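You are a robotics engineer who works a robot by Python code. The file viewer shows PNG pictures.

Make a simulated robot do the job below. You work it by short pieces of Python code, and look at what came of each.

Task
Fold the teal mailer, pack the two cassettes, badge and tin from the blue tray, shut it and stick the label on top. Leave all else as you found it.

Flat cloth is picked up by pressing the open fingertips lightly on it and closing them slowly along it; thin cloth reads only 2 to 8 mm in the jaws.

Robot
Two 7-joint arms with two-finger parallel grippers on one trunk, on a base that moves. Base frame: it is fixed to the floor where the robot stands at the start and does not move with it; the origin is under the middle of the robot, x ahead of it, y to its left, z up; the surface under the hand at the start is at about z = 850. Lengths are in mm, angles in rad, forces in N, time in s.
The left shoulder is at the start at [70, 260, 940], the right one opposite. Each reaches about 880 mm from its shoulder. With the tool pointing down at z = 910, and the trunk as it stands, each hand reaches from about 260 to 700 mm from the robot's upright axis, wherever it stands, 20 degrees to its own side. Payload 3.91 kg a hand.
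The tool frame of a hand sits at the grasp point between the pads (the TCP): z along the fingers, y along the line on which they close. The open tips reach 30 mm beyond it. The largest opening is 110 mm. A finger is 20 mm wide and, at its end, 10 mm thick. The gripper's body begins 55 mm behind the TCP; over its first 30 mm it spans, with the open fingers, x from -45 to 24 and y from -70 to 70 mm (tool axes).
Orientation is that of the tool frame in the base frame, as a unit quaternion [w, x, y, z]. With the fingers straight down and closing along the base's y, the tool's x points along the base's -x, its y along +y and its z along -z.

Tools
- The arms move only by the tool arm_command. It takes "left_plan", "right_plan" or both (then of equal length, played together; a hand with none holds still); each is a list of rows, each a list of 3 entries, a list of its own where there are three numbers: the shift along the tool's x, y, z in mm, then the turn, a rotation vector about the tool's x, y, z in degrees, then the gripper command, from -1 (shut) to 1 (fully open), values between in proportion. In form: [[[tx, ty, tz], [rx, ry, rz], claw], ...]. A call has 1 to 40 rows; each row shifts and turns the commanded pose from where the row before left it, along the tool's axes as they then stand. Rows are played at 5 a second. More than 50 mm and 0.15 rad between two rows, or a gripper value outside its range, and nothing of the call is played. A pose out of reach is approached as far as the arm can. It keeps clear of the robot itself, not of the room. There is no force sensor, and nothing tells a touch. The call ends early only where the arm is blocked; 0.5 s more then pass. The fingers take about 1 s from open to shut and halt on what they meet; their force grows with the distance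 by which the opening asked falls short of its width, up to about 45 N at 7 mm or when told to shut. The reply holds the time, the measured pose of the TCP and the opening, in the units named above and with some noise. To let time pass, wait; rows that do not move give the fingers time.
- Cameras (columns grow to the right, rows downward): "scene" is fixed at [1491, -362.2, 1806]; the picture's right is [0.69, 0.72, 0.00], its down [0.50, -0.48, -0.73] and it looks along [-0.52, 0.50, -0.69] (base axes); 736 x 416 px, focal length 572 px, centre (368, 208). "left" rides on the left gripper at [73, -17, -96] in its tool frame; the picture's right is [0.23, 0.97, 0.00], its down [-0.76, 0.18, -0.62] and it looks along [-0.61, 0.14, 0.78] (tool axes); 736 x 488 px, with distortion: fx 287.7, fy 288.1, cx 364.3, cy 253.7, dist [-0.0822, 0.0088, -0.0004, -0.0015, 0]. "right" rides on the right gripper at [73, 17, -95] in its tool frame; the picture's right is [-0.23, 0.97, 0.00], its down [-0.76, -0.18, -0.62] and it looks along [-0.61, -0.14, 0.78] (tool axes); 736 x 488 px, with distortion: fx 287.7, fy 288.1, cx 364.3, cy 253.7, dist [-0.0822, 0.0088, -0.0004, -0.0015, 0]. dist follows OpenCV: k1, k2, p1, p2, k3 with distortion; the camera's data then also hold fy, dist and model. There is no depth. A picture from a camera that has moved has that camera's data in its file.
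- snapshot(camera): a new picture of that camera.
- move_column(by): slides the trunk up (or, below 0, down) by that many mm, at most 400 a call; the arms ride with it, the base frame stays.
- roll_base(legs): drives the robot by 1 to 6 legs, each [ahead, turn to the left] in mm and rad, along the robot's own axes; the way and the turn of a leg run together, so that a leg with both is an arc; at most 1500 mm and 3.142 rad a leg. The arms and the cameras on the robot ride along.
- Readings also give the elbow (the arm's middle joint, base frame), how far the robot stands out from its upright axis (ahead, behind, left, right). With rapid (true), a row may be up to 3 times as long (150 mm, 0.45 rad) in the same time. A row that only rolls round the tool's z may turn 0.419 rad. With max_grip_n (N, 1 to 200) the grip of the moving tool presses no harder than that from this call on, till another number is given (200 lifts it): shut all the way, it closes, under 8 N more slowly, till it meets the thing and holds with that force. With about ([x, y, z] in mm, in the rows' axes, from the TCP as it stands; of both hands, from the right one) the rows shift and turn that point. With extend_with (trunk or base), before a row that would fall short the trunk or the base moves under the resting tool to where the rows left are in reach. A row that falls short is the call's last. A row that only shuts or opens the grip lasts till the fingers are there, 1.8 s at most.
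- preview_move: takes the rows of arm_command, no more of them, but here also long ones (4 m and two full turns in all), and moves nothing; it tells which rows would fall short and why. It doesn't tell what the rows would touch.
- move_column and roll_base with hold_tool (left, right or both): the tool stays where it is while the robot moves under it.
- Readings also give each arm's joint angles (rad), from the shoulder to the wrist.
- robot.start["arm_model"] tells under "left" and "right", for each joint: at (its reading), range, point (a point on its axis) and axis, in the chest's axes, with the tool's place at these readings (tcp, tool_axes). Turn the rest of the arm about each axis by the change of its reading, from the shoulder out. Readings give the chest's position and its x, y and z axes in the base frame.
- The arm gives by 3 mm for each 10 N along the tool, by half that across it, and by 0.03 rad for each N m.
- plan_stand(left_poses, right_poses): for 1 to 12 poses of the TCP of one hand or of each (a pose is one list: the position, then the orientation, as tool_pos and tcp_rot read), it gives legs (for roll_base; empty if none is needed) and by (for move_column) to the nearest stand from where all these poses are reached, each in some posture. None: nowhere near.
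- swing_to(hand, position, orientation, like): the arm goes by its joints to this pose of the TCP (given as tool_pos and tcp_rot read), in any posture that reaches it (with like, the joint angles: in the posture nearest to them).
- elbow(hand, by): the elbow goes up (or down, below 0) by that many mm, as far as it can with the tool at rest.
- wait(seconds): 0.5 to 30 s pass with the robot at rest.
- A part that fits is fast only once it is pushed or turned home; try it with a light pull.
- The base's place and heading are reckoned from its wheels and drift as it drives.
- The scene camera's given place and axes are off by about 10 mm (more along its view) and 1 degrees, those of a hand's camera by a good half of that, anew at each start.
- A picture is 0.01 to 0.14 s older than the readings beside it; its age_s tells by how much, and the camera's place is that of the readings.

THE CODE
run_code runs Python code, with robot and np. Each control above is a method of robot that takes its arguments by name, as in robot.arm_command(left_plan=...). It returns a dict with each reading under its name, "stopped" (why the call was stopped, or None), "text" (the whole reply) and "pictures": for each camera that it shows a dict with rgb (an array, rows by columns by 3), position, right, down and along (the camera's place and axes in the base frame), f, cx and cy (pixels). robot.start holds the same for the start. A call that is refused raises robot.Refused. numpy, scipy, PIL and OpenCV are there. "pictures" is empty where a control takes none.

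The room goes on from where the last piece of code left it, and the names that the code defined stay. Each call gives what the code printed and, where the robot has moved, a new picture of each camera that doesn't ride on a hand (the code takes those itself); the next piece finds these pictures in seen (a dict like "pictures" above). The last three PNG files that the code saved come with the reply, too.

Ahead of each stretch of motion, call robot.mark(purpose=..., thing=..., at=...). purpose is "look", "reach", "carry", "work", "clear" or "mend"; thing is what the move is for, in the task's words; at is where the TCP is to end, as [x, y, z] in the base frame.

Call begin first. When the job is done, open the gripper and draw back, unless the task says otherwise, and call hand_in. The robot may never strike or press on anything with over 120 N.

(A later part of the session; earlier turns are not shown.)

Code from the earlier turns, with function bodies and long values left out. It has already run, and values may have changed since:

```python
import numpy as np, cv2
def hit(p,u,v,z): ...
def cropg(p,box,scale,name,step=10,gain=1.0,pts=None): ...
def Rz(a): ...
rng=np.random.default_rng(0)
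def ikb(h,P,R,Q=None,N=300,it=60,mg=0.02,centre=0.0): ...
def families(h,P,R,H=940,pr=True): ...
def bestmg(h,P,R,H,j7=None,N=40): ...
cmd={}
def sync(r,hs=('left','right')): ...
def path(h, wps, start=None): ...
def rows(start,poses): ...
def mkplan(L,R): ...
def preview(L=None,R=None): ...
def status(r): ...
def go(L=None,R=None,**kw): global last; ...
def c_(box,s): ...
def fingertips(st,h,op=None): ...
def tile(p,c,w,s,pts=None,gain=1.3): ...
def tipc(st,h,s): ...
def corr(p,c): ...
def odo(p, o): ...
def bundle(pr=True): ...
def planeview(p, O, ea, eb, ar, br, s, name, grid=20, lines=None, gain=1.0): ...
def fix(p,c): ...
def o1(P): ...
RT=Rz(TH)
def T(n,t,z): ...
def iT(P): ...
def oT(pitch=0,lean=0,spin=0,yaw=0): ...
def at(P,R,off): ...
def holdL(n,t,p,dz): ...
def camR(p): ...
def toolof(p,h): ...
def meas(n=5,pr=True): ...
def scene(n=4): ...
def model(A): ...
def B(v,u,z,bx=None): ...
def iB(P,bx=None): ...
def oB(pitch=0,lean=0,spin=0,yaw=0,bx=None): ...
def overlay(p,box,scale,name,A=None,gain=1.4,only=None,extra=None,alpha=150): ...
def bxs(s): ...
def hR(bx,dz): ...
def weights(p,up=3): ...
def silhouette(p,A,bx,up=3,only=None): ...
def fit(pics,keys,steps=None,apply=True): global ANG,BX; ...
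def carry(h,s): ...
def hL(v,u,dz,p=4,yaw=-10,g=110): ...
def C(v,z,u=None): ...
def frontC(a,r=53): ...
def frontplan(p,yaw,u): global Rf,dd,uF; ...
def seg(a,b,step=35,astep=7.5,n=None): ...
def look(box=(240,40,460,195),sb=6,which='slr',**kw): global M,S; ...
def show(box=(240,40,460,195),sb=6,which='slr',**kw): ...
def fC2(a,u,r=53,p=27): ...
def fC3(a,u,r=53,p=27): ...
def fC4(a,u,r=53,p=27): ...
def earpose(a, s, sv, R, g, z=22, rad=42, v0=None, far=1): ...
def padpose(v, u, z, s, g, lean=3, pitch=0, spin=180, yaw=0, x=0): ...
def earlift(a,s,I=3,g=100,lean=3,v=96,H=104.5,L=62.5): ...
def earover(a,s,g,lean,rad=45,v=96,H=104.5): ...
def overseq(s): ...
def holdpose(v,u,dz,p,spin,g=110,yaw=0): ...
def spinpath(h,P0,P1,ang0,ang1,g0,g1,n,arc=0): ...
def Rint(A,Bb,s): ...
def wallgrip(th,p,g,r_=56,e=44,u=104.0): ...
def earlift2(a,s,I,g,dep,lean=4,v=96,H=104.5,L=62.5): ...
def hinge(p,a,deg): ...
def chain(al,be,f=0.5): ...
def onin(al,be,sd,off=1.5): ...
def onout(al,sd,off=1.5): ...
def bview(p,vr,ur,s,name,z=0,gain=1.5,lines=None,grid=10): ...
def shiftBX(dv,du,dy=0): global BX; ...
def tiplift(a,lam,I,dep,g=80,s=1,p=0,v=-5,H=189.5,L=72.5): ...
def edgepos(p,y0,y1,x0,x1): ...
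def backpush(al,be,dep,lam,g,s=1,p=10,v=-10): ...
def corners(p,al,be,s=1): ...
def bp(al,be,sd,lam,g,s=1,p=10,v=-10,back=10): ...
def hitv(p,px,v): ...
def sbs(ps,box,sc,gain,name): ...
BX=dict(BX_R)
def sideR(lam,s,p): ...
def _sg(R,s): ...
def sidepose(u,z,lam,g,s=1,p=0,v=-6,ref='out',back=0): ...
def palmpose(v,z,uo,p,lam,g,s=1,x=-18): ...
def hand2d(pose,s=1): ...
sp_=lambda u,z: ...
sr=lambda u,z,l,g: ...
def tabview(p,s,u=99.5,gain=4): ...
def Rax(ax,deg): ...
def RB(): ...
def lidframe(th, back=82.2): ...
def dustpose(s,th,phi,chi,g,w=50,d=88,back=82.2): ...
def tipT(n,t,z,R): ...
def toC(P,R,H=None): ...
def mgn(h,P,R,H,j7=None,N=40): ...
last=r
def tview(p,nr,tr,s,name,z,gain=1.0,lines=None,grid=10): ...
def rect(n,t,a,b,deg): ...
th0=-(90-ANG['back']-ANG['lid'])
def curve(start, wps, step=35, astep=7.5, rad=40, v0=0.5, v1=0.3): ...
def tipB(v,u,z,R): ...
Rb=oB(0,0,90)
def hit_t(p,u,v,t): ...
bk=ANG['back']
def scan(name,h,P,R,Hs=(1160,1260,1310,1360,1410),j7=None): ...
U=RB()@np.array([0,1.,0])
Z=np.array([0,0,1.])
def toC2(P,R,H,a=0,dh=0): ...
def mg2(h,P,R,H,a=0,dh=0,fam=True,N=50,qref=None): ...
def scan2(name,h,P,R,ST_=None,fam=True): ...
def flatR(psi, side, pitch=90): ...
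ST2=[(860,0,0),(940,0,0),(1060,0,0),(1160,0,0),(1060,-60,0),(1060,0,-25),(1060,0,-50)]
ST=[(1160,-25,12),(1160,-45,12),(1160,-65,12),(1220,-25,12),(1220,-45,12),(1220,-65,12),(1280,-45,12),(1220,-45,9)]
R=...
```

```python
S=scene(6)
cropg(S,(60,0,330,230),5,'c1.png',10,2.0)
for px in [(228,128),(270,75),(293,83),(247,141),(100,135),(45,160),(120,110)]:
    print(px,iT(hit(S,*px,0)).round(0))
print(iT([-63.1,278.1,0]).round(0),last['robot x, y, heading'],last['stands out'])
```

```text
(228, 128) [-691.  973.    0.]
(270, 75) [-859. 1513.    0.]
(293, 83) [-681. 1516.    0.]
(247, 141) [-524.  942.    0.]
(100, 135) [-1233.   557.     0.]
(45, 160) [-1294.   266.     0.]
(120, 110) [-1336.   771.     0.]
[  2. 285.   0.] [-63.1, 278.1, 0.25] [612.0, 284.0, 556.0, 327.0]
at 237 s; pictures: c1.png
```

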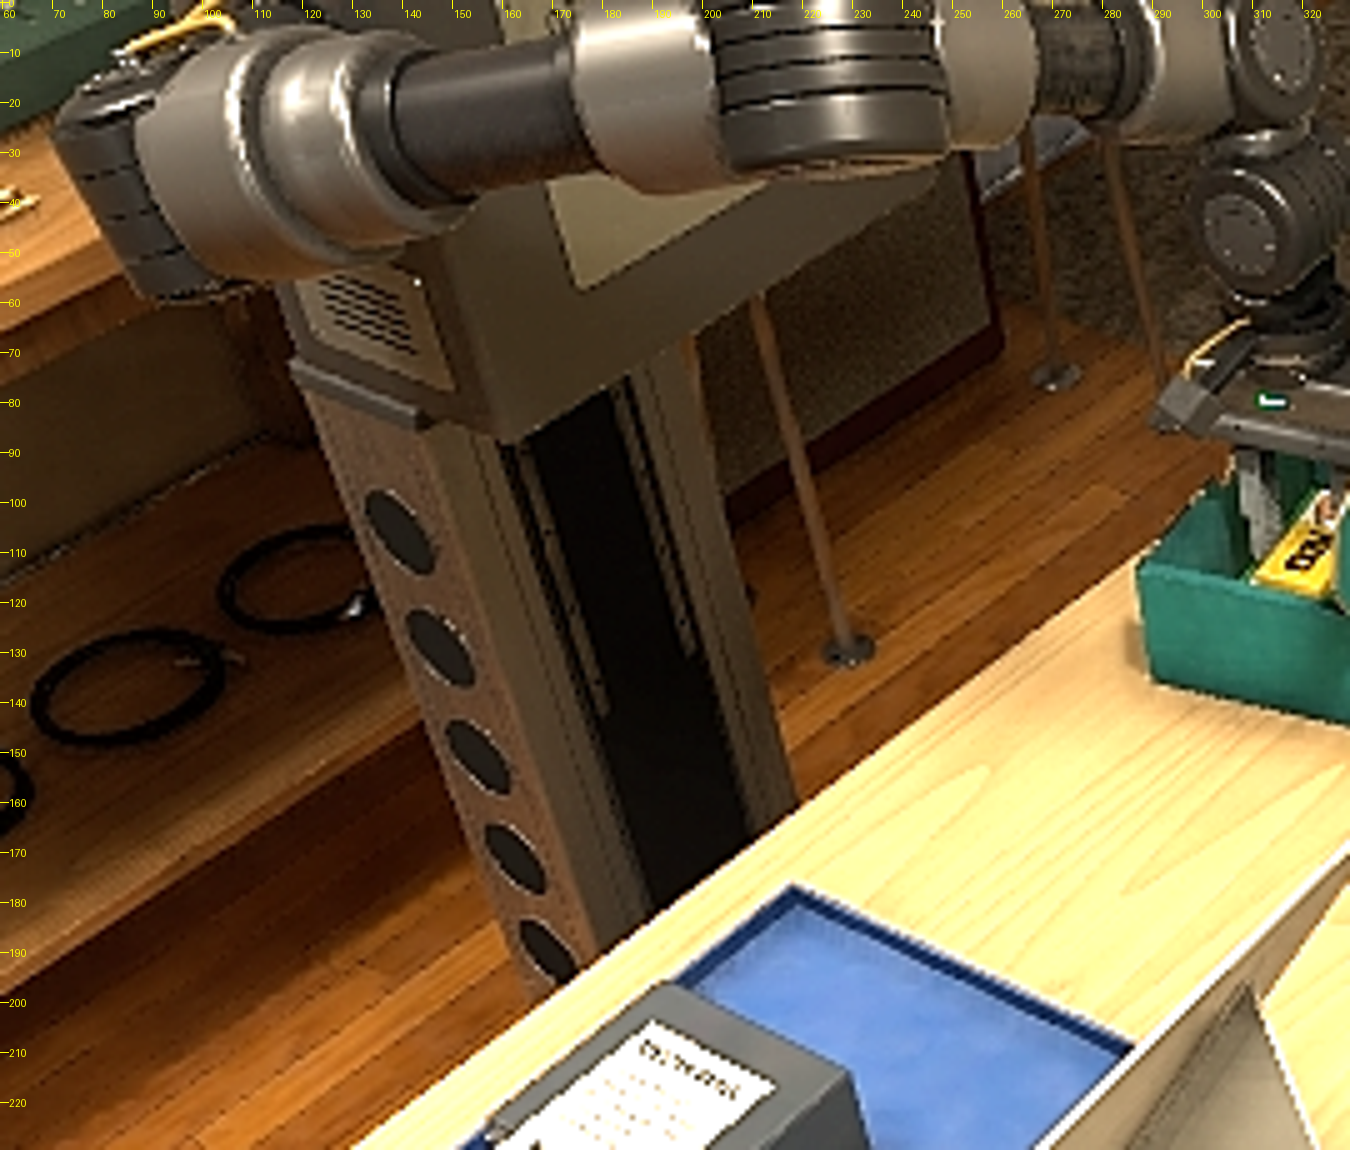

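```python
ST2=[(h_,-55,11) for h_ in (940,1060,1140,1220,1300)]
print(ST2)
for psi in (0,20,40,55,70,80):
    for side in (-1,):
        R=flatR(psi,side);c=np.array([520,-240]) if psi<60 else np.array([535,-238])
        scan2('pick %d %d'%(psi,side),'right',tipT(c[0],c[1],930,R),R,ST2,fam=False)
for psi in (-38,-23,-8,2,12,102,122):
    for side in (-1,):
        R=flatR(psi,side)
        scan2('put %d %d'%(psi,side),'right',tipB(-42 if psi<50 else 42,-20,88,R),R,ST2,fam=False)
for psi in (-38,-23,-8,2,12):
        R=flatR(psi,-1,75)
        scan2('put75 %d'%(psi),'right',tipB(-42 if psi<50 else 42,-20,98,R),R,ST2,fam=False)
```

```text
[(940, -55, 11), (1060, -55, 11), (1140, -55, 11), (1220, -55, 11), (1300, -55, 11)]
pick 0 -1    r 0.29(2.2 -0.1)  | 0.38(2.1 -0.3)  | 0.24(2.0 -0.4)  | 0.26(1.8 -0.4)  | 0.48(1.6 -0.4) 
pick 20 -1   r 0.52(2.0 -0.0)  | 0.63(1.9 -0.1)  | 0.41(1.7 -0.1)  | 0.31(1.5 -0.1)  | 0.41(1.3 -0.1) 
pick 40 -1   r 0.63(1.7 0.0)   | 0.59(1.6 0.1)   | 0.22(1.4 -0.9)  | 0.26(1.1 0.2)   | 0.86(1.0 -0.6) 
pick 55 -1   r 0.77(1.4 0.3)   | 0.21(1.3 -0.4)  | 0.02(0.8 0.7)   | 0.67(0.9 -1.0)  | 0.48(0.6 -0.7) 
pick 70 -1   r 0.48(1.1 -0.0)  | 0.19(0.7 0.8)   | 0.36(0.8 -0.5)  | 0.10(0.3 -0.8)  | --             
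pick 80 -1   r 0.21(0.8 -0.1)  | 0.15(0.7 -0.4)  | 0.01(0.4 -0.4)  | --              | --             
put -38 -1   r --              | --              | --              | --              | --             
put -23 -1   r --              | --              | --              | --              | --             
put -8 -1    r --              | --              | 0.00(1.9 -2.3)  | 0.03(1.7 -2.0)  | 0.06(1.5 -1.8) 
put 2 -1     r --              | 0.00(2.2 -2.7)  | 0.05(2.1 -2.3)  | 0.17(1.9 -2.1)  | 0.23(1.7 -1.8) 
put 12 -1    r --              | 0.05(2.3 -2.7)  | 0.09(2.2 -2.3)  | 0.34(2.0 -2.0)  | 0.33(1.8 -1.8) 
put 102 -1   r 0.93(1.6 -0.2)  | 0.99(1.5 -0.5)  | 1.04(1.4 -0.4)  | 0.96(1.3 -0.5)  | 0.84(1.0 -0.6) 
put 122 -1   r 0.80(1.2 -0.4)  | 0.77(1.1 -0.7)  | 0.69(1.0 -0.4)  | 0.56(0.8 -0.4)  | --             
put75 -38    r --              | --              | --              | --              | --             
put75 -23    r --              | --              | --              | --              | --             
put75 -8     r --              | --              | --              | --              | 0.06(1.7 -2.0) 
put75 2      r 0.01(2.3 2.7)   | --              | --              | 0.00(2.0 -2.4)  | 0.06(1.8 -2.0) 
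put75 12     r 0.08(2.4 2.7)   | --              | --              | 0.16(2.1 -2.4)  | 0.19(1.9 -1.9)
at 237 s; pictures: none, as the robot has not moved
```

```python
P0=cmd['right'][0]
robot.mark(purpose="clear",thing="tin",at=list(map(float,P0+[0,0,60])))
go(R=[(P0,Rb,51)],max_grip_n=200)
cl=cmd['left']
r=robot.move_column(by=60,hold_tool='left');last=r;print(r['stopped']);sync(r);status(r)
CH=10
P,R,g=dustpose(-1,th0,0,CH,30,w=45,d=91,back=bk);preR=(at(P,R,[0,0,55]),R,26)
R1=oB(0,0,150);R2=oB(0,0,225)
Rr=curve(cmd['right'],[(tipB(-20,-65,185,R1),R1,42,50),(tipB(15,-145,228,R2),R2,32,50),preR],step=40,astep=8.2,v0=0.7,v1=0.5)
for x in Rr: print(iB(x[0]+x[1]@[0,0,30]).round(0),iB(x[0]+x[1]@[95,17,-75]).round(0))
pv=preview(R=Rr)
```

```text
left [ 405.3  683.7 1103.8] err [ 1.2 -0.5  0.6] rot [-0.   0.1  0.1] open 29.7 q [ 2.31  0.66 -2.22  1.6  -1.06  0.81 -1.91]
right [402.1 459.1 920.8] err [-0.1 -1.4 -1.3] rot [-0.   0.2 -0.1] open 51.2 q [ 1.88 -0.2  -1.96  1.44 -1.16  0.37  1.46]
t 237.3 stopped None chest [-59.2, 278.0, 1160.8]
None
left [ 405.5  683.9 1102.8] err [0. 0. 0.] rot [0. 0. 0.] open 29.7 q [ 2.2   0.7  -2.22  1.66 -0.99  0.68 -1.88]
right [403.  457.6 981.1] err [0. 0. 0.] rot [0. 0. 0.] open 51.2 q [ 1.88 -0.2  -1.96  1.44 -1.16  0.36  1.46]
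t 239.0 stopped None chest [-58.5, 277.3, 1220.6]
[ -6. -30. 108.] [ -11. -126.  213.]
[ -9. -35. 120.] [   0. -131.  224.]
[-11. -40. 131.] [  11. -135.  236.]
[-13. -46. 143.] [  22. -136.  248.]
[-14. -51. 154.] [  33. -136.  259.]
[-15. -58. 164.] [  44. -135.  269.]
[-14. -64. 173.] [  54. -132.  278.]
[-13. -71. 181.] [  64. -129.  286.]
[-12. -79. 188.] [  73. -125.  293.]
[-10. -86. 195.] [  81. -121.  300.]
[ -7. -95. 200.] [  87. -116.  305.]
[  -3. -103.  205.] [  93. -111.  310.]
[   1. -111.  210.] [  97. -106.  315.]
[   5. -119.  214.] [ 100. -100.  319.]
[  11. -127.  217.] [102. -95. 323.]
[  17. -133.  220.] [103. -91. 326.]
[  25. -139.  222.] [104. -86. 329.]
[  34. -143.  224.] [105. -83. 331.]
[  44. -147.  224.] [107. -79. 333.]
[  57. -148.  222.] [110. -77. 333.]
[  70. -149.  220.] [114. -75. 334.]
[  82. -151.  219.] [117. -75. 335.]
[  90. -152.  218.] [119. -76. 335.]
every row is in reach
at 239 s; pictures: scene
```

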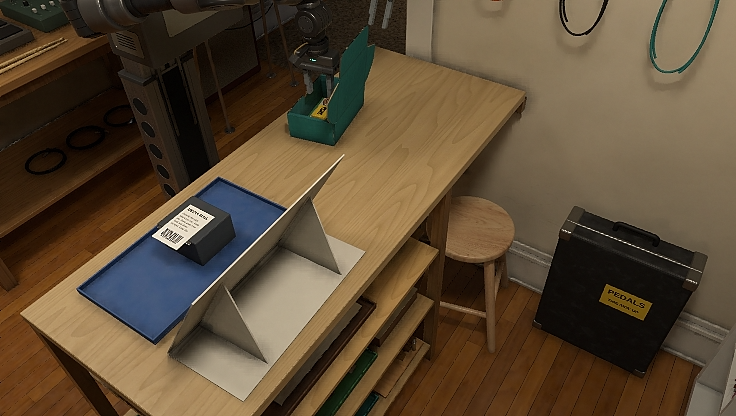

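```python
robot.mark(purpose="reach",thing="mailer lid's right side flap",at=list(map(float,P)))
go(R=Rr)
M=meas(8);S=scene();Mref=M
show()
```

```text
left [ 405.4  683.7 1103.6] err [-0.1 -0.2  0.8] rot [ 0.2  0.  -0.2] open 29.7 q [ 2.2   0.7  -2.22  1.66 -0.99  0.68 -1.88]
right [ 545.9  379.3 1102.5] err [-1.4 -0.7  1.9] rot [-0.  -0.4  0.1] open 25.9 q [ 2.12 -0.06 -2.36  1.12 -0.87  1.   -2.  ]
t 244.3 stopped None chest [-59.3, 277.7, 1219.6]
left T [ 549.4  573.3 1103.9] err [-1.37 -0.06  1.08] rot [ 0.05 -0.05  0.08]
right T [ 619.   244.9 1102.7] err [-0.62 -0.28  2.06] rot [ 0.08 -0.36  0.05]
at 244 s; pictures: scene, c1.png, left.png, right.png
```

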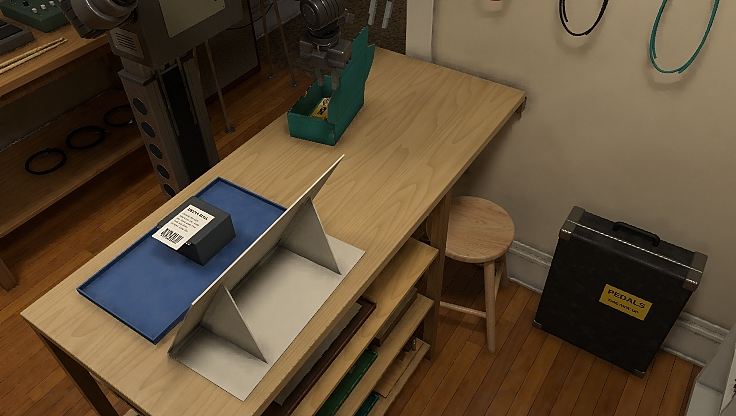

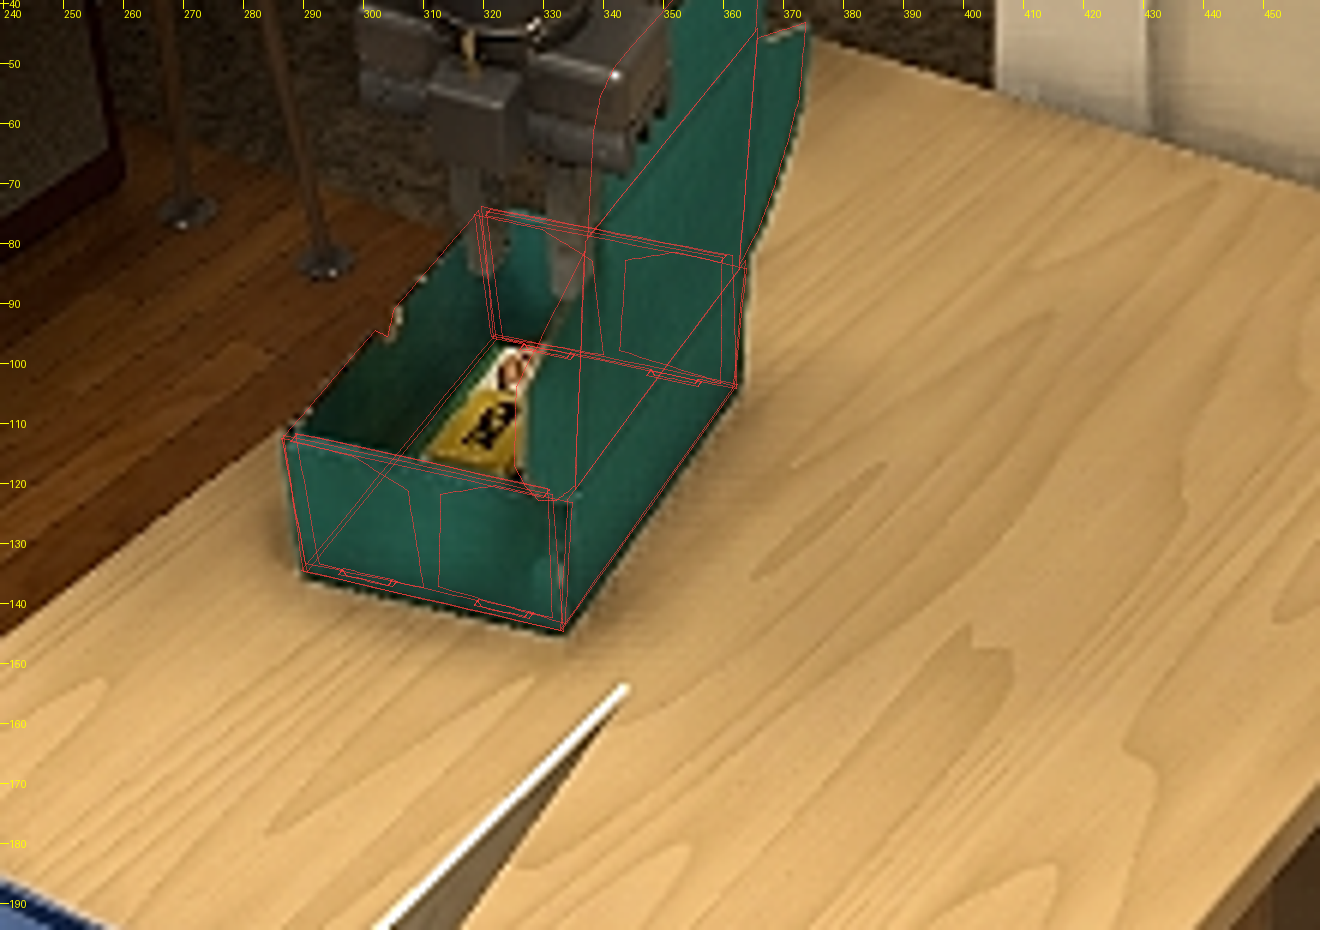

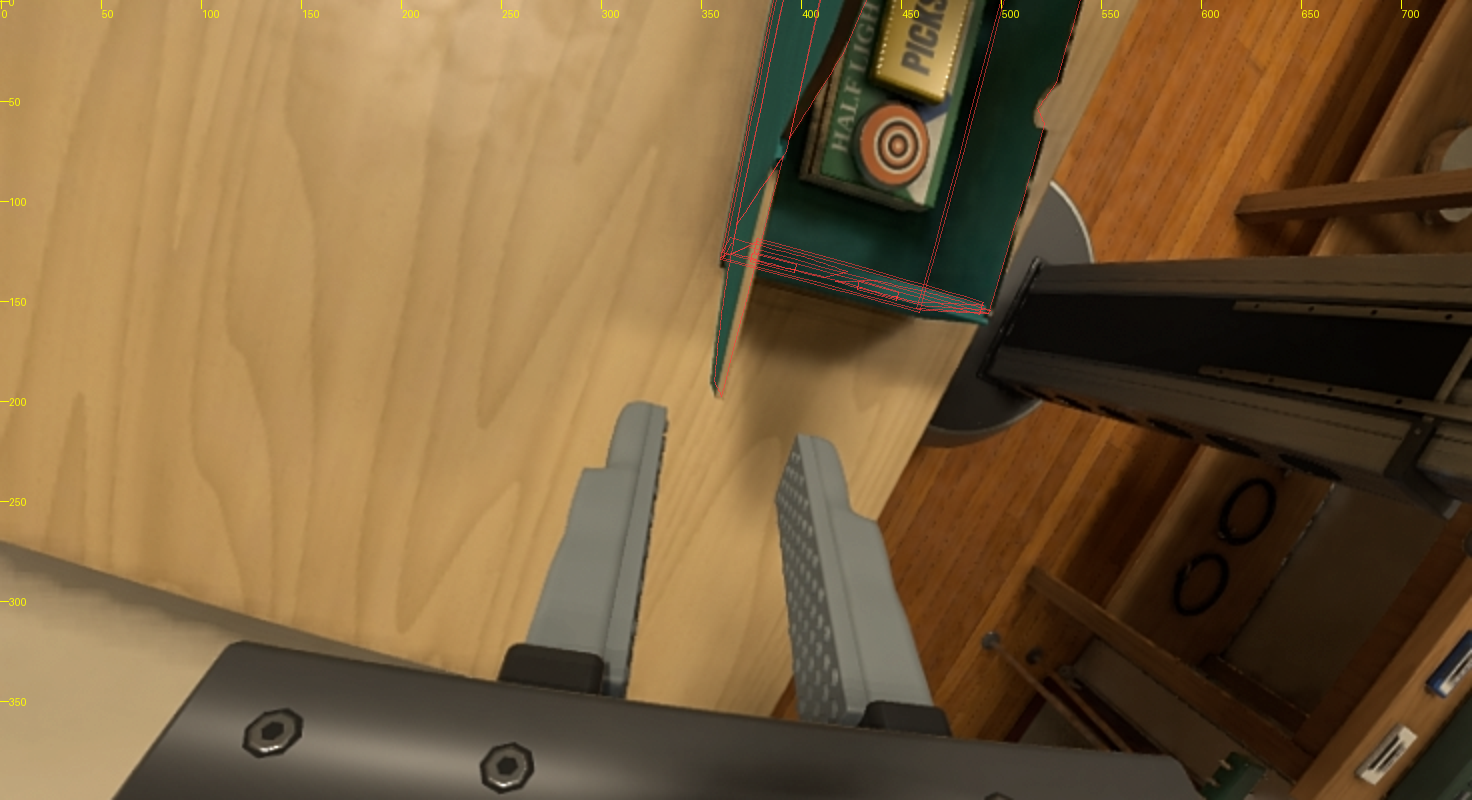

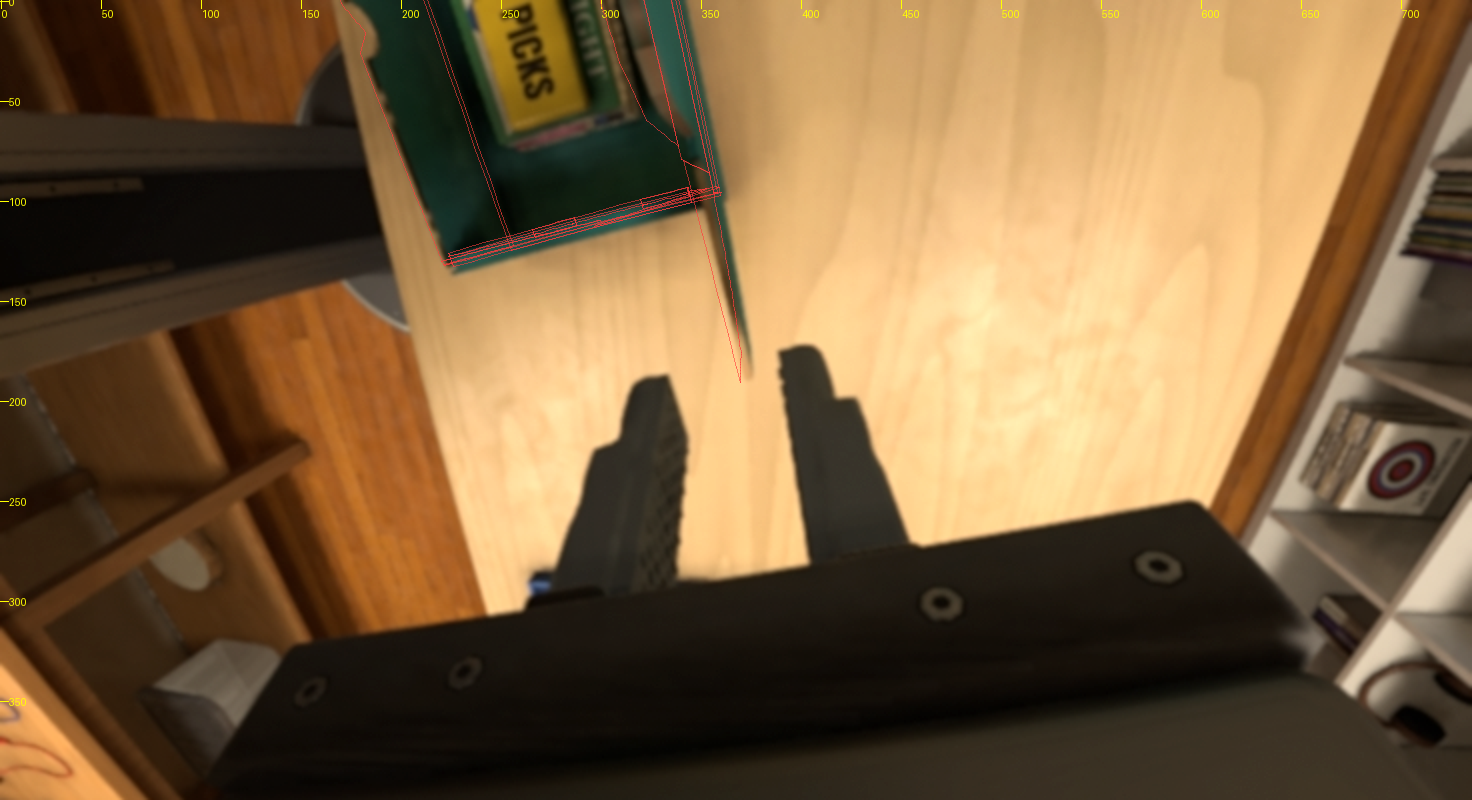

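```python
robot.mark(purpose="reach",thing="mailer lid's side flaps",at=list(map(float,cmd['right'][0])))
r=robot.roll_base(legs=[[-55,0.19]],hold_tool='both');last=r;print(r['text']);status(r);sync(r)
M=meas(8);S=scene()
show()
```

```text
t: 247.2
left_tool_pos: [407.1, 684.6, 1102.7]
left_tcp_rot: [0.135, 0.836, -0.519, 0.116]
left_opening: 29.7
left_joint angles: [2.054, 0.232, -2.3, 1.091, -0.929, 0.981, -2.082]
left_elbow: [126.4, 727.9, 1375.7]
right_tool_pos: [548.8, 380.6, 1102.4]
right_tcp_rot: [-0.098, 0.533, 0.84, 0.007]
right_opening: 25.9
right_joint angles: [2.115, 0.11, -2.484, 1.1, -0.866, 1.019, -2.035]
right_elbow: [377.1, 174.6, 1397.2]
trunk travel left (down, up): [-730.0, 210.0]
robot x, y, heading: [-107.6, 259.5, 0.44]
stands out: [722.0, 284.0, 408.0, 362.0]
chest position: [-107.4, 259.0, 1219.7]
chest axes: [[0.9054, 0.4246, -0.0005], [-0.4246, 0.9054, 0.0], [0.0005, 0.0002, 1.0]]
left [ 407.1  684.6 1102.7] err [ 1.6  0.7 -0.1] rot [ 0.3  0.3 -0.1] open 29.7 q [ 2.05  0.23 -2.3   1.09 -0.93  0.98 -2.08]
right [ 548.8  380.6 1102.4] err [1.5 0.6 1.8] rot [ 0.1 -0.4  0.4] open 25.9 q [ 2.12  0.11 -2.48  1.1  -0.87  1.02 -2.04]
t 247.2 stopped None chest [-107.4, 259.0, 1219.7]
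left T [ 553.2  575.9 1102.6] err [ 0.66  2.14 -0.12] rot [-0.11 -0.13  0.1 ]
right T [ 621.7  243.8 1101. ] err [ 0.52 -1.57 -1.37] rot [-0.01  0.09 -0.09]
at 247 s; pictures: scene, c1.png, left.png, right.png
```

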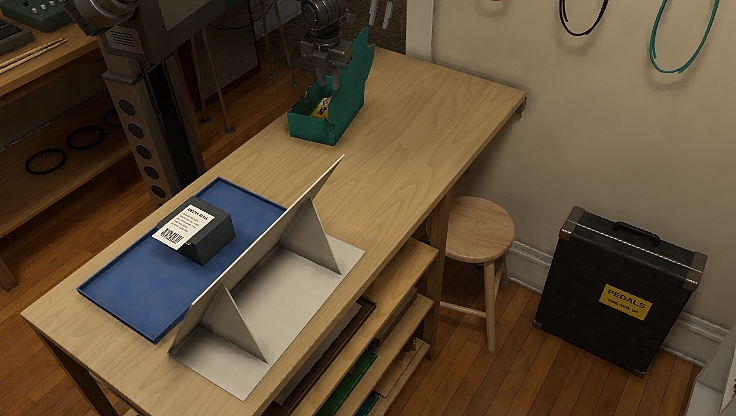

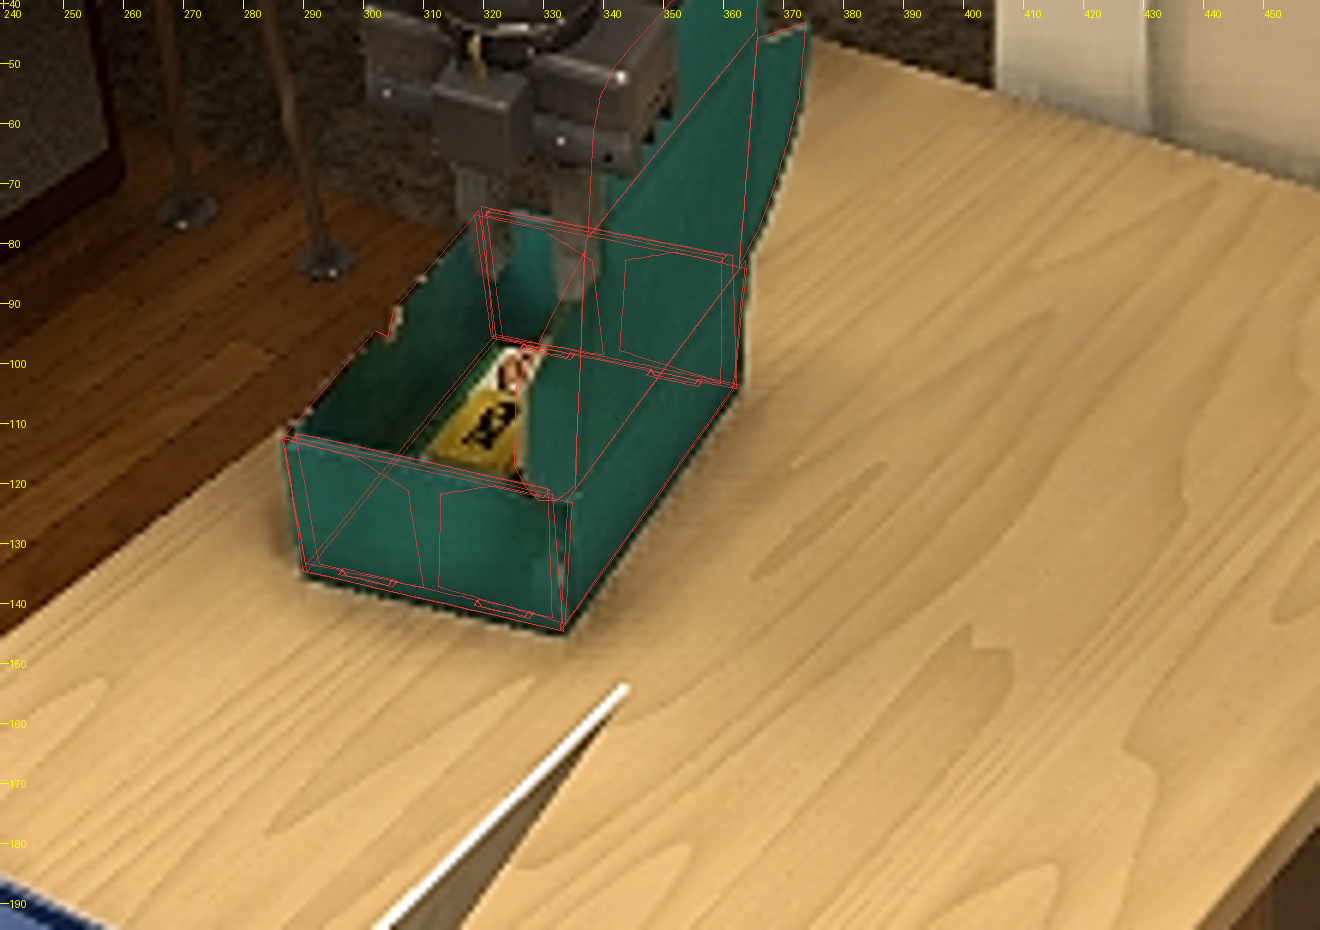

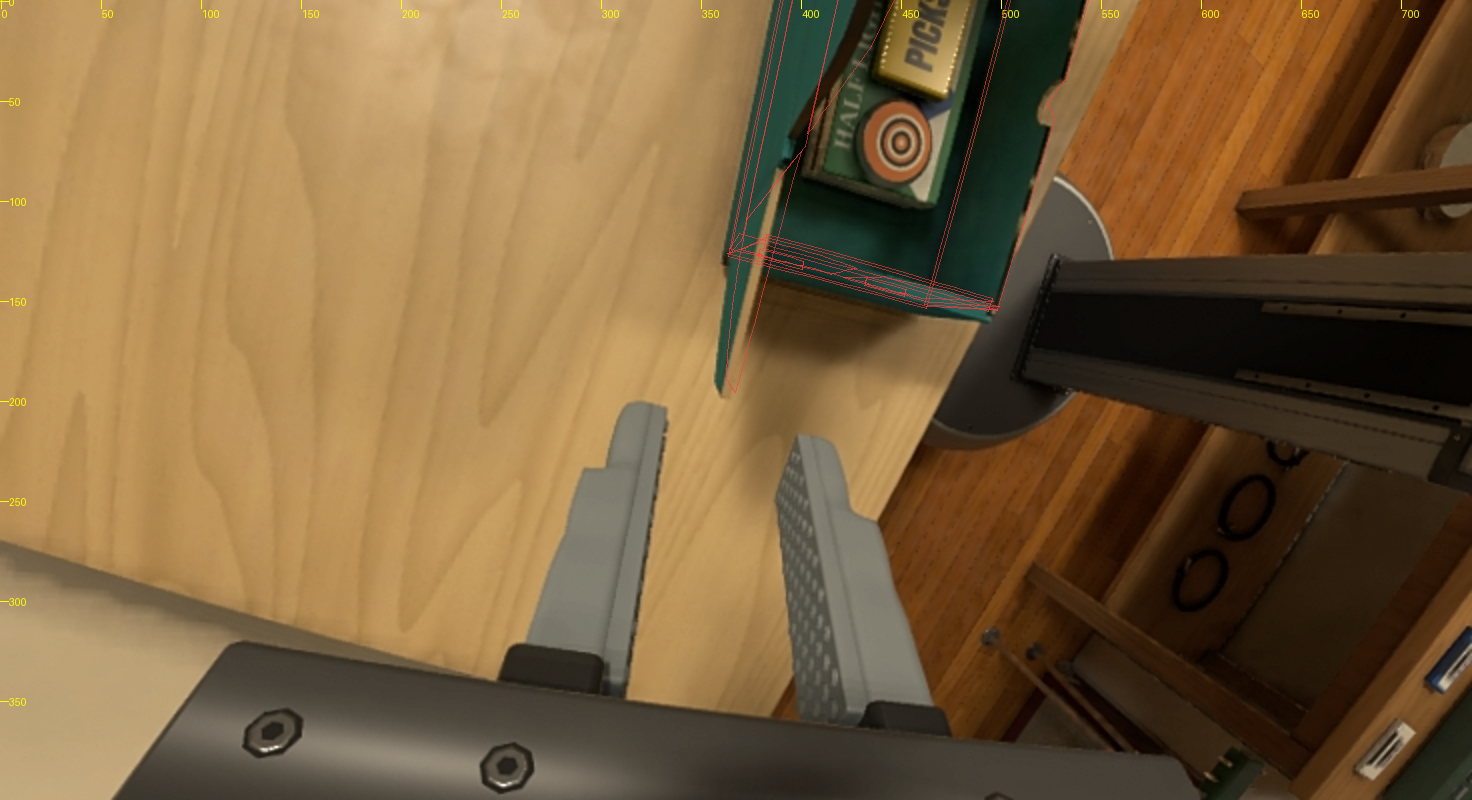

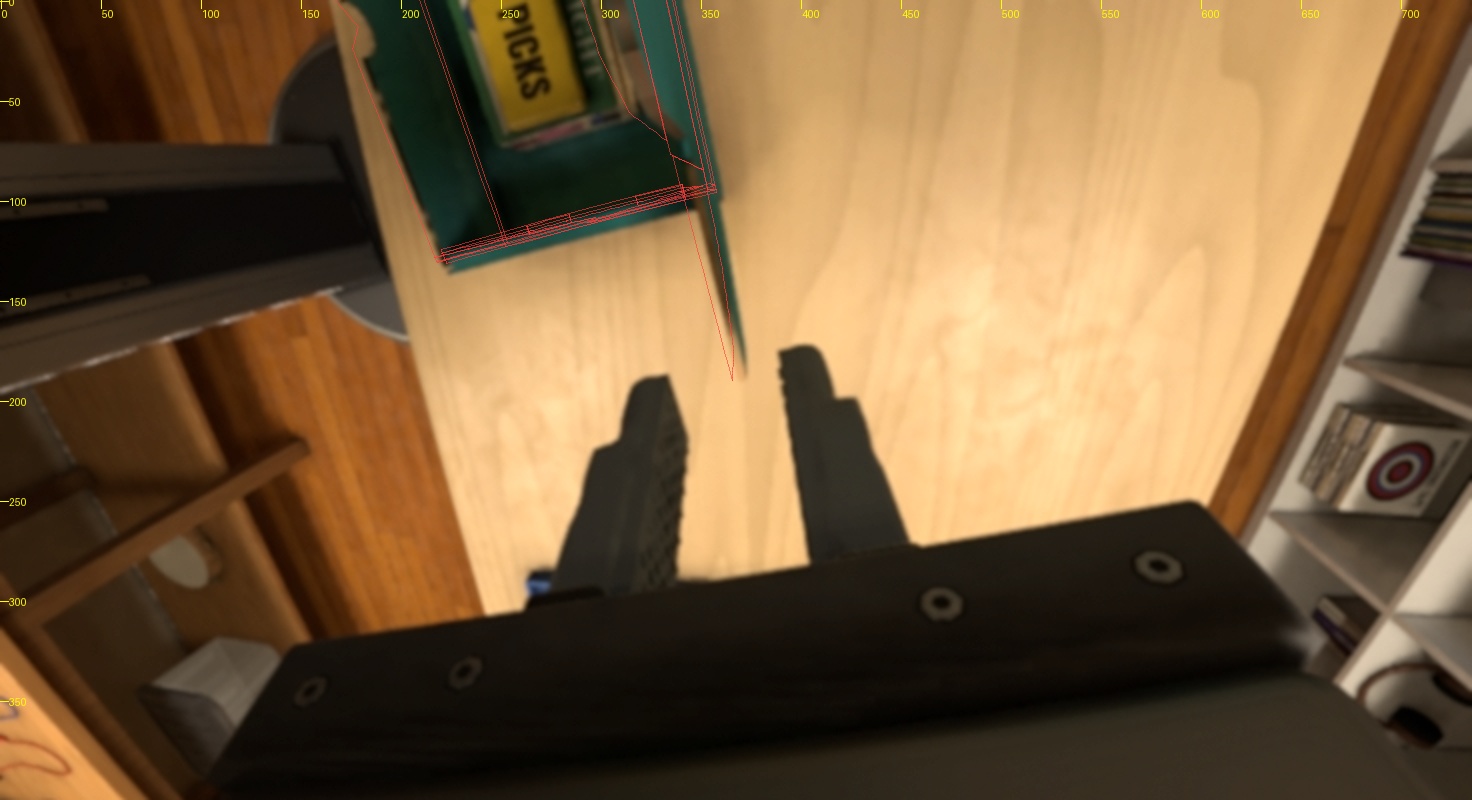

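```python
shiftBX(2,0);print(BX)
def dp(s,th,phi,g,chi=None,w=45,d=91,back=None): return dustpose(s,th,phi,CH if chi is None else chi,g,w=w,d=d,back=bk if back is None else back)
def both(f): return [f(1),f(-1)]
def downp(s):
    h='left' if s>0 else 'right';P,R,g=dp(s,th0,0,20)
    return curve(cmd[h],[(at(P,R,[0,0,32]),R,22,20),(P,R,20)],step=18)
Ld,Rd_=both(downp)
n=max(len(Ld),len(Rd_));Ld+=[Ld[-1]]*(n-len(Ld));Rd_=[cmd['right']]*0+Rd_+[Rd_[-1]]*(n-len(Rd_));print(n)
def foldp(s): return [dp(s,th0+(2-th0)*x,100*x,5) for x in np.linspace(0,1,15)[1:]]
def tiltp(s): return [dp(s,t,100,5) for t in np.linspace(2,44,8)[1:]]
def outp(s):
    P,R,g=dp(s,44,100,30);return [(P+Z*28,R,30),(P+Z*28+U*s*45,R,30),(P+Z*28+U*s*85,R,30)]
preview(Ld+foldp(1)+tiltp(1)+outp(1),Rd_+foldp(-1)+tiltp(-1)+outp(-1));
```

```text
{'n': 497.89827318936244, 't': 379.4100204918397, 'yaw': 12.078627896697597}
{'n': 497.89827318936244, 't': 379.4100204918397, 'yaw': 12.078627896697597}
6
left hand would fall short: row 26, 27 (row 26: the arm would meet the other arm; short by 11.0 mm and 0.087 rad; another posture of the arm reaches the last pose; with extend_with the robot looks for a place from which the rows are in reach)
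at 247 s; pictures: scene
```

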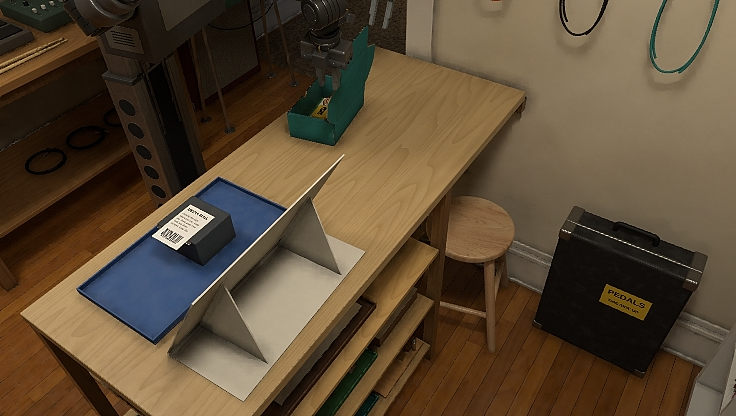

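```python
def dq(s,th,phi,g,chi=10,lam=0,w=45,d=91,gap=0.0,back=None):
    # outer pad's tip edge lies on the flap's outer face (gap off it); lam leans the wrist outward
    O,ed,ef=lidframe(th,bk if back is None else back);f=np.radians(phi);c=np.radians(chi);eu=np.array([0,s,0.])
    ew=np.cos(f)*eu+np.sin(f)*ef;no=np.sin(f)*eu-np.cos(f)*ef
    z=-(np.cos(c)*ed+np.sin(c)*ew);x=-np.cos(c)*ew+np.sin(c)*ed;l=np.radians(lam)
    z2=z*np.cos(l)-no*np.sin(l);n2=no*np.cos(l)+z*np.sin(l)
    tip=O+97*eu+d*ed+w*ew+(1.5+gap)*no-n2*g/2
    R=RB()@np.array([x,np.cross(z2,x),z2]).T
    return (at(B(*tip),R,[0,0,30]),R,g)
print(dq(1,0,50,3)[0]-dp(1,0,50,3)[0])
def foldp(s): return [dq(s,th0+(2-th0)*x,100*x,5,gap=1-x) for x in np.linspace(0,1,15)[1:]]
def tiltp(s,the=44,lam=7,chi=7): return [dq(s,2+(the-2)*x,100,5+5*min(1,2*x),10+(chi-10)*x,lam*x) for x in np.linspace(0,1,9)[1:]]
def outp(s,P,R): return [(P+Z*28,R,30),(P+Z*28+U*s*45,R,30),(P+Z*28+U*s*85,R,30)]
for the,lam,chi in((44,7,7),(48,9,5)):
    a,b=tiltp(1,the,lam,chi),tiltp(-1,the,lam,chi)
    preview(Ld+foldp(1)+a+outp(1,*a[-1][:2]),Rd_+foldp(-1)+b+outp(-1,*b[-1][:2]));
```

```text
[0. 0. 0.]
every row is in reach
every row is in reach
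at 247 s; pictures: scene
```

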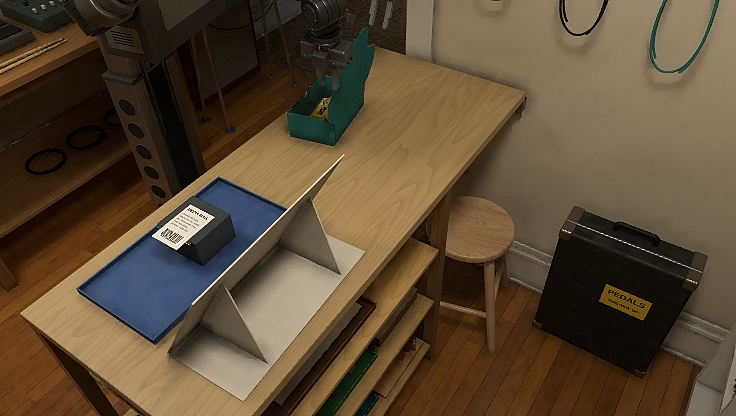

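```python
robot.mark(purpose="reach",thing="mailer lid's side flaps",at=list(map(float,Rd_[-1][0])))
go(Ld,Rd_)
M=meas(6);S=scene()
overlay(S,(270,10,400,150),8,'c1.png')
overlay(M['left'][2],(230,0,530,300),4,'left.png',gain=1.6)
overlay(M['right'][2],(210,0,510,300),4,'right.png',gain=1.6)
```

```text
left [ 414.   652.5 1047.4] err [-0.5 -0.9  0.7] rot [-0.1 -0.3  0. ] open 20.0 q [ 2.    0.11 -2.33  1.11 -0.95  0.85 -2.02]
right [ 540.9  387.  1046.3] err [ 0.7 -0.2 -0.4] rot [-0.1  0.4 -0.1] open 20.6 q [ 1.98  0.14 -2.31  1.09 -1.02  0.85 -2.11]
t 249.0 stopped None chest [-107.7, 258.8, 1219.2]
left T [ 551.8  542.3 1047.9] err [-0.83  0.67  1.19] rot [-0.09 -0.24  0.13]
right T [ 615.   253.4 1046.1] err [ 0.71 -0.38 -0.65] rot [ 0.07  0.37 -0.18]
at 249 s; pictures: scene, c1.png, left.png, right.png
```

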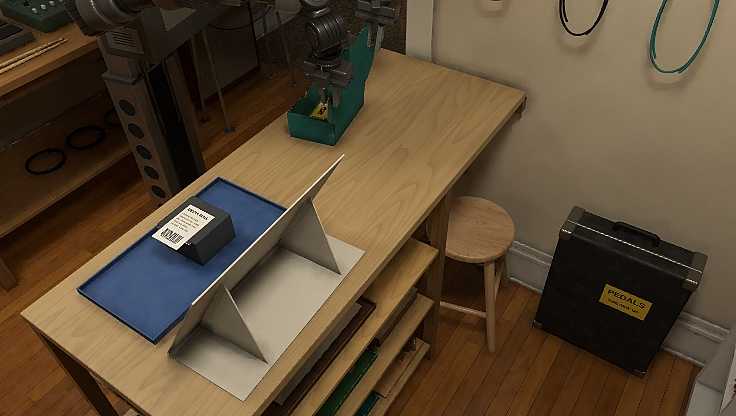

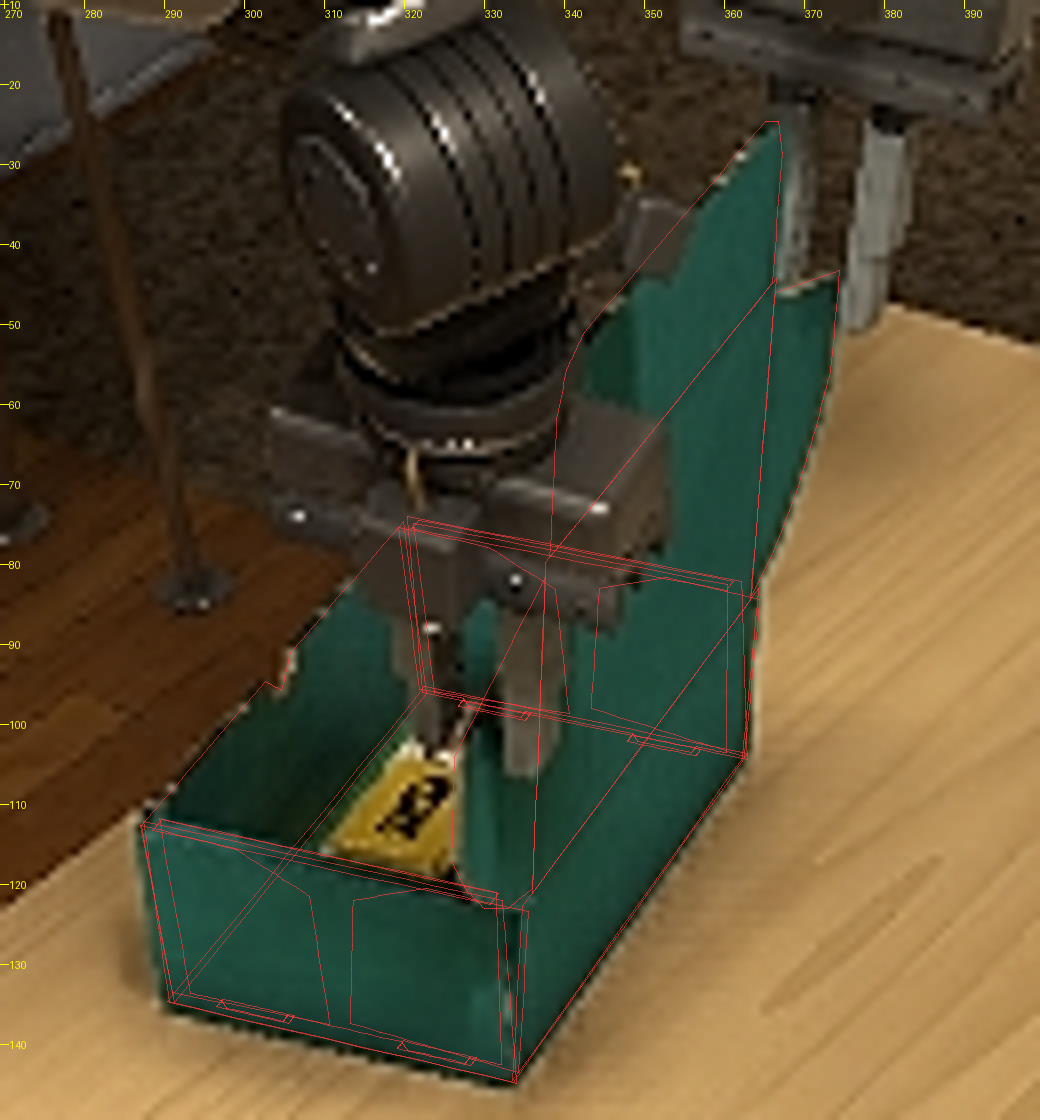

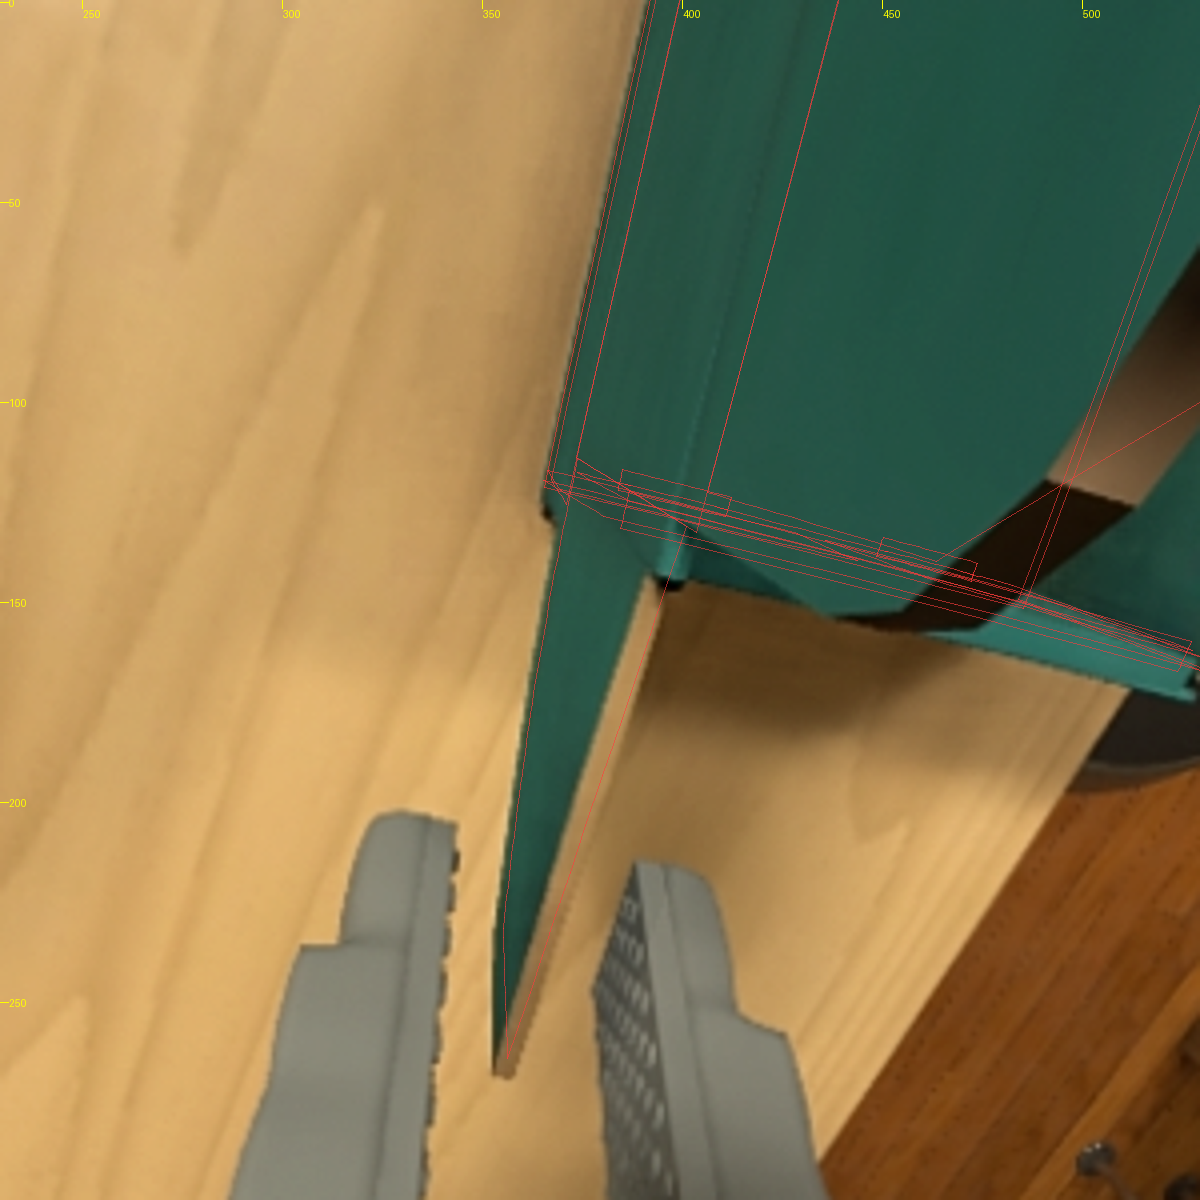

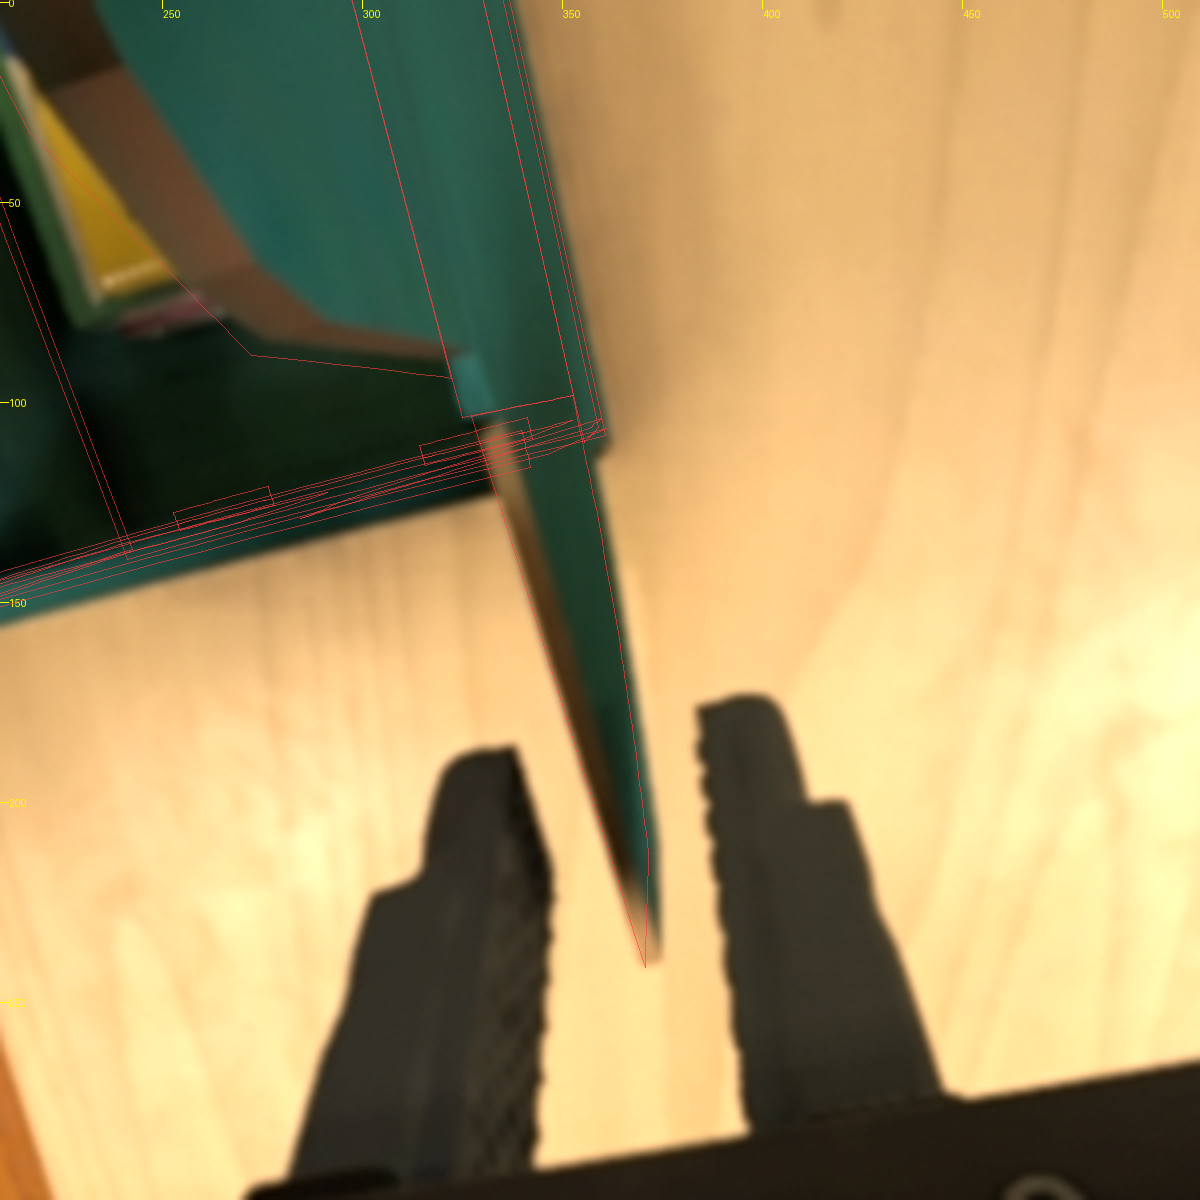

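```python
def lidco(P,th=None,back=None):
    O,ed,ef=lidframe(th0 if th is None else th,bk if back is None else back);q=iB(P)-O;return np.array([q@ed,q[1],q@ef])
def hit_d(p,u,v,d,th=None):
    a=lidco(p['position'],th);b=lidco(hit(p,u,v,900),th);s=(d-a[0])/(b[0]-a[0]);return (a+(b-a)*s).round(1)
pL=M['left'][2];pR=M['right'][2]
cropg(pL,(350,100,430,170),14,'left.png',5,2.5);cropg(pR,(305,70,385,140),14,'right.png',5,2.5)
print('L corner',hit_d(pL,397,144.3,129),'flap tip',hit_d(pL,355.5,268.5,98),'cam',lidco(pL['position']))
print('R corner',hit_d(pR,329.5,103.5,129),'flap tip',hit_d(pR,372,240,98),'cam',lidco(pR['position']))
for h in M: print(h,lidco(M[h][0]+M[h][1]@[0,0,30]).round(1),lidco(cmd[h][0]+cmd[h][1]@[0,0,30]).round(1))
```

```text
L corner [129.  100.8   0.4] flap tip [ 98.  166.6   1.6] cam [223.29500212  91.58464024 -16.38149835]
R corner [129.  -97.2   0.1] flap tip [  98.  -163.3    0.7] cam [230.86045286 -97.79408324 -14.8572496 ]
left [ 92.1 142.7   0.7] [ 91. 142.   0.]
right [  90.4 -142.4   -0.5] [  91. -142.   -0.]
at 249 s; pictures: left.png, right.png
```

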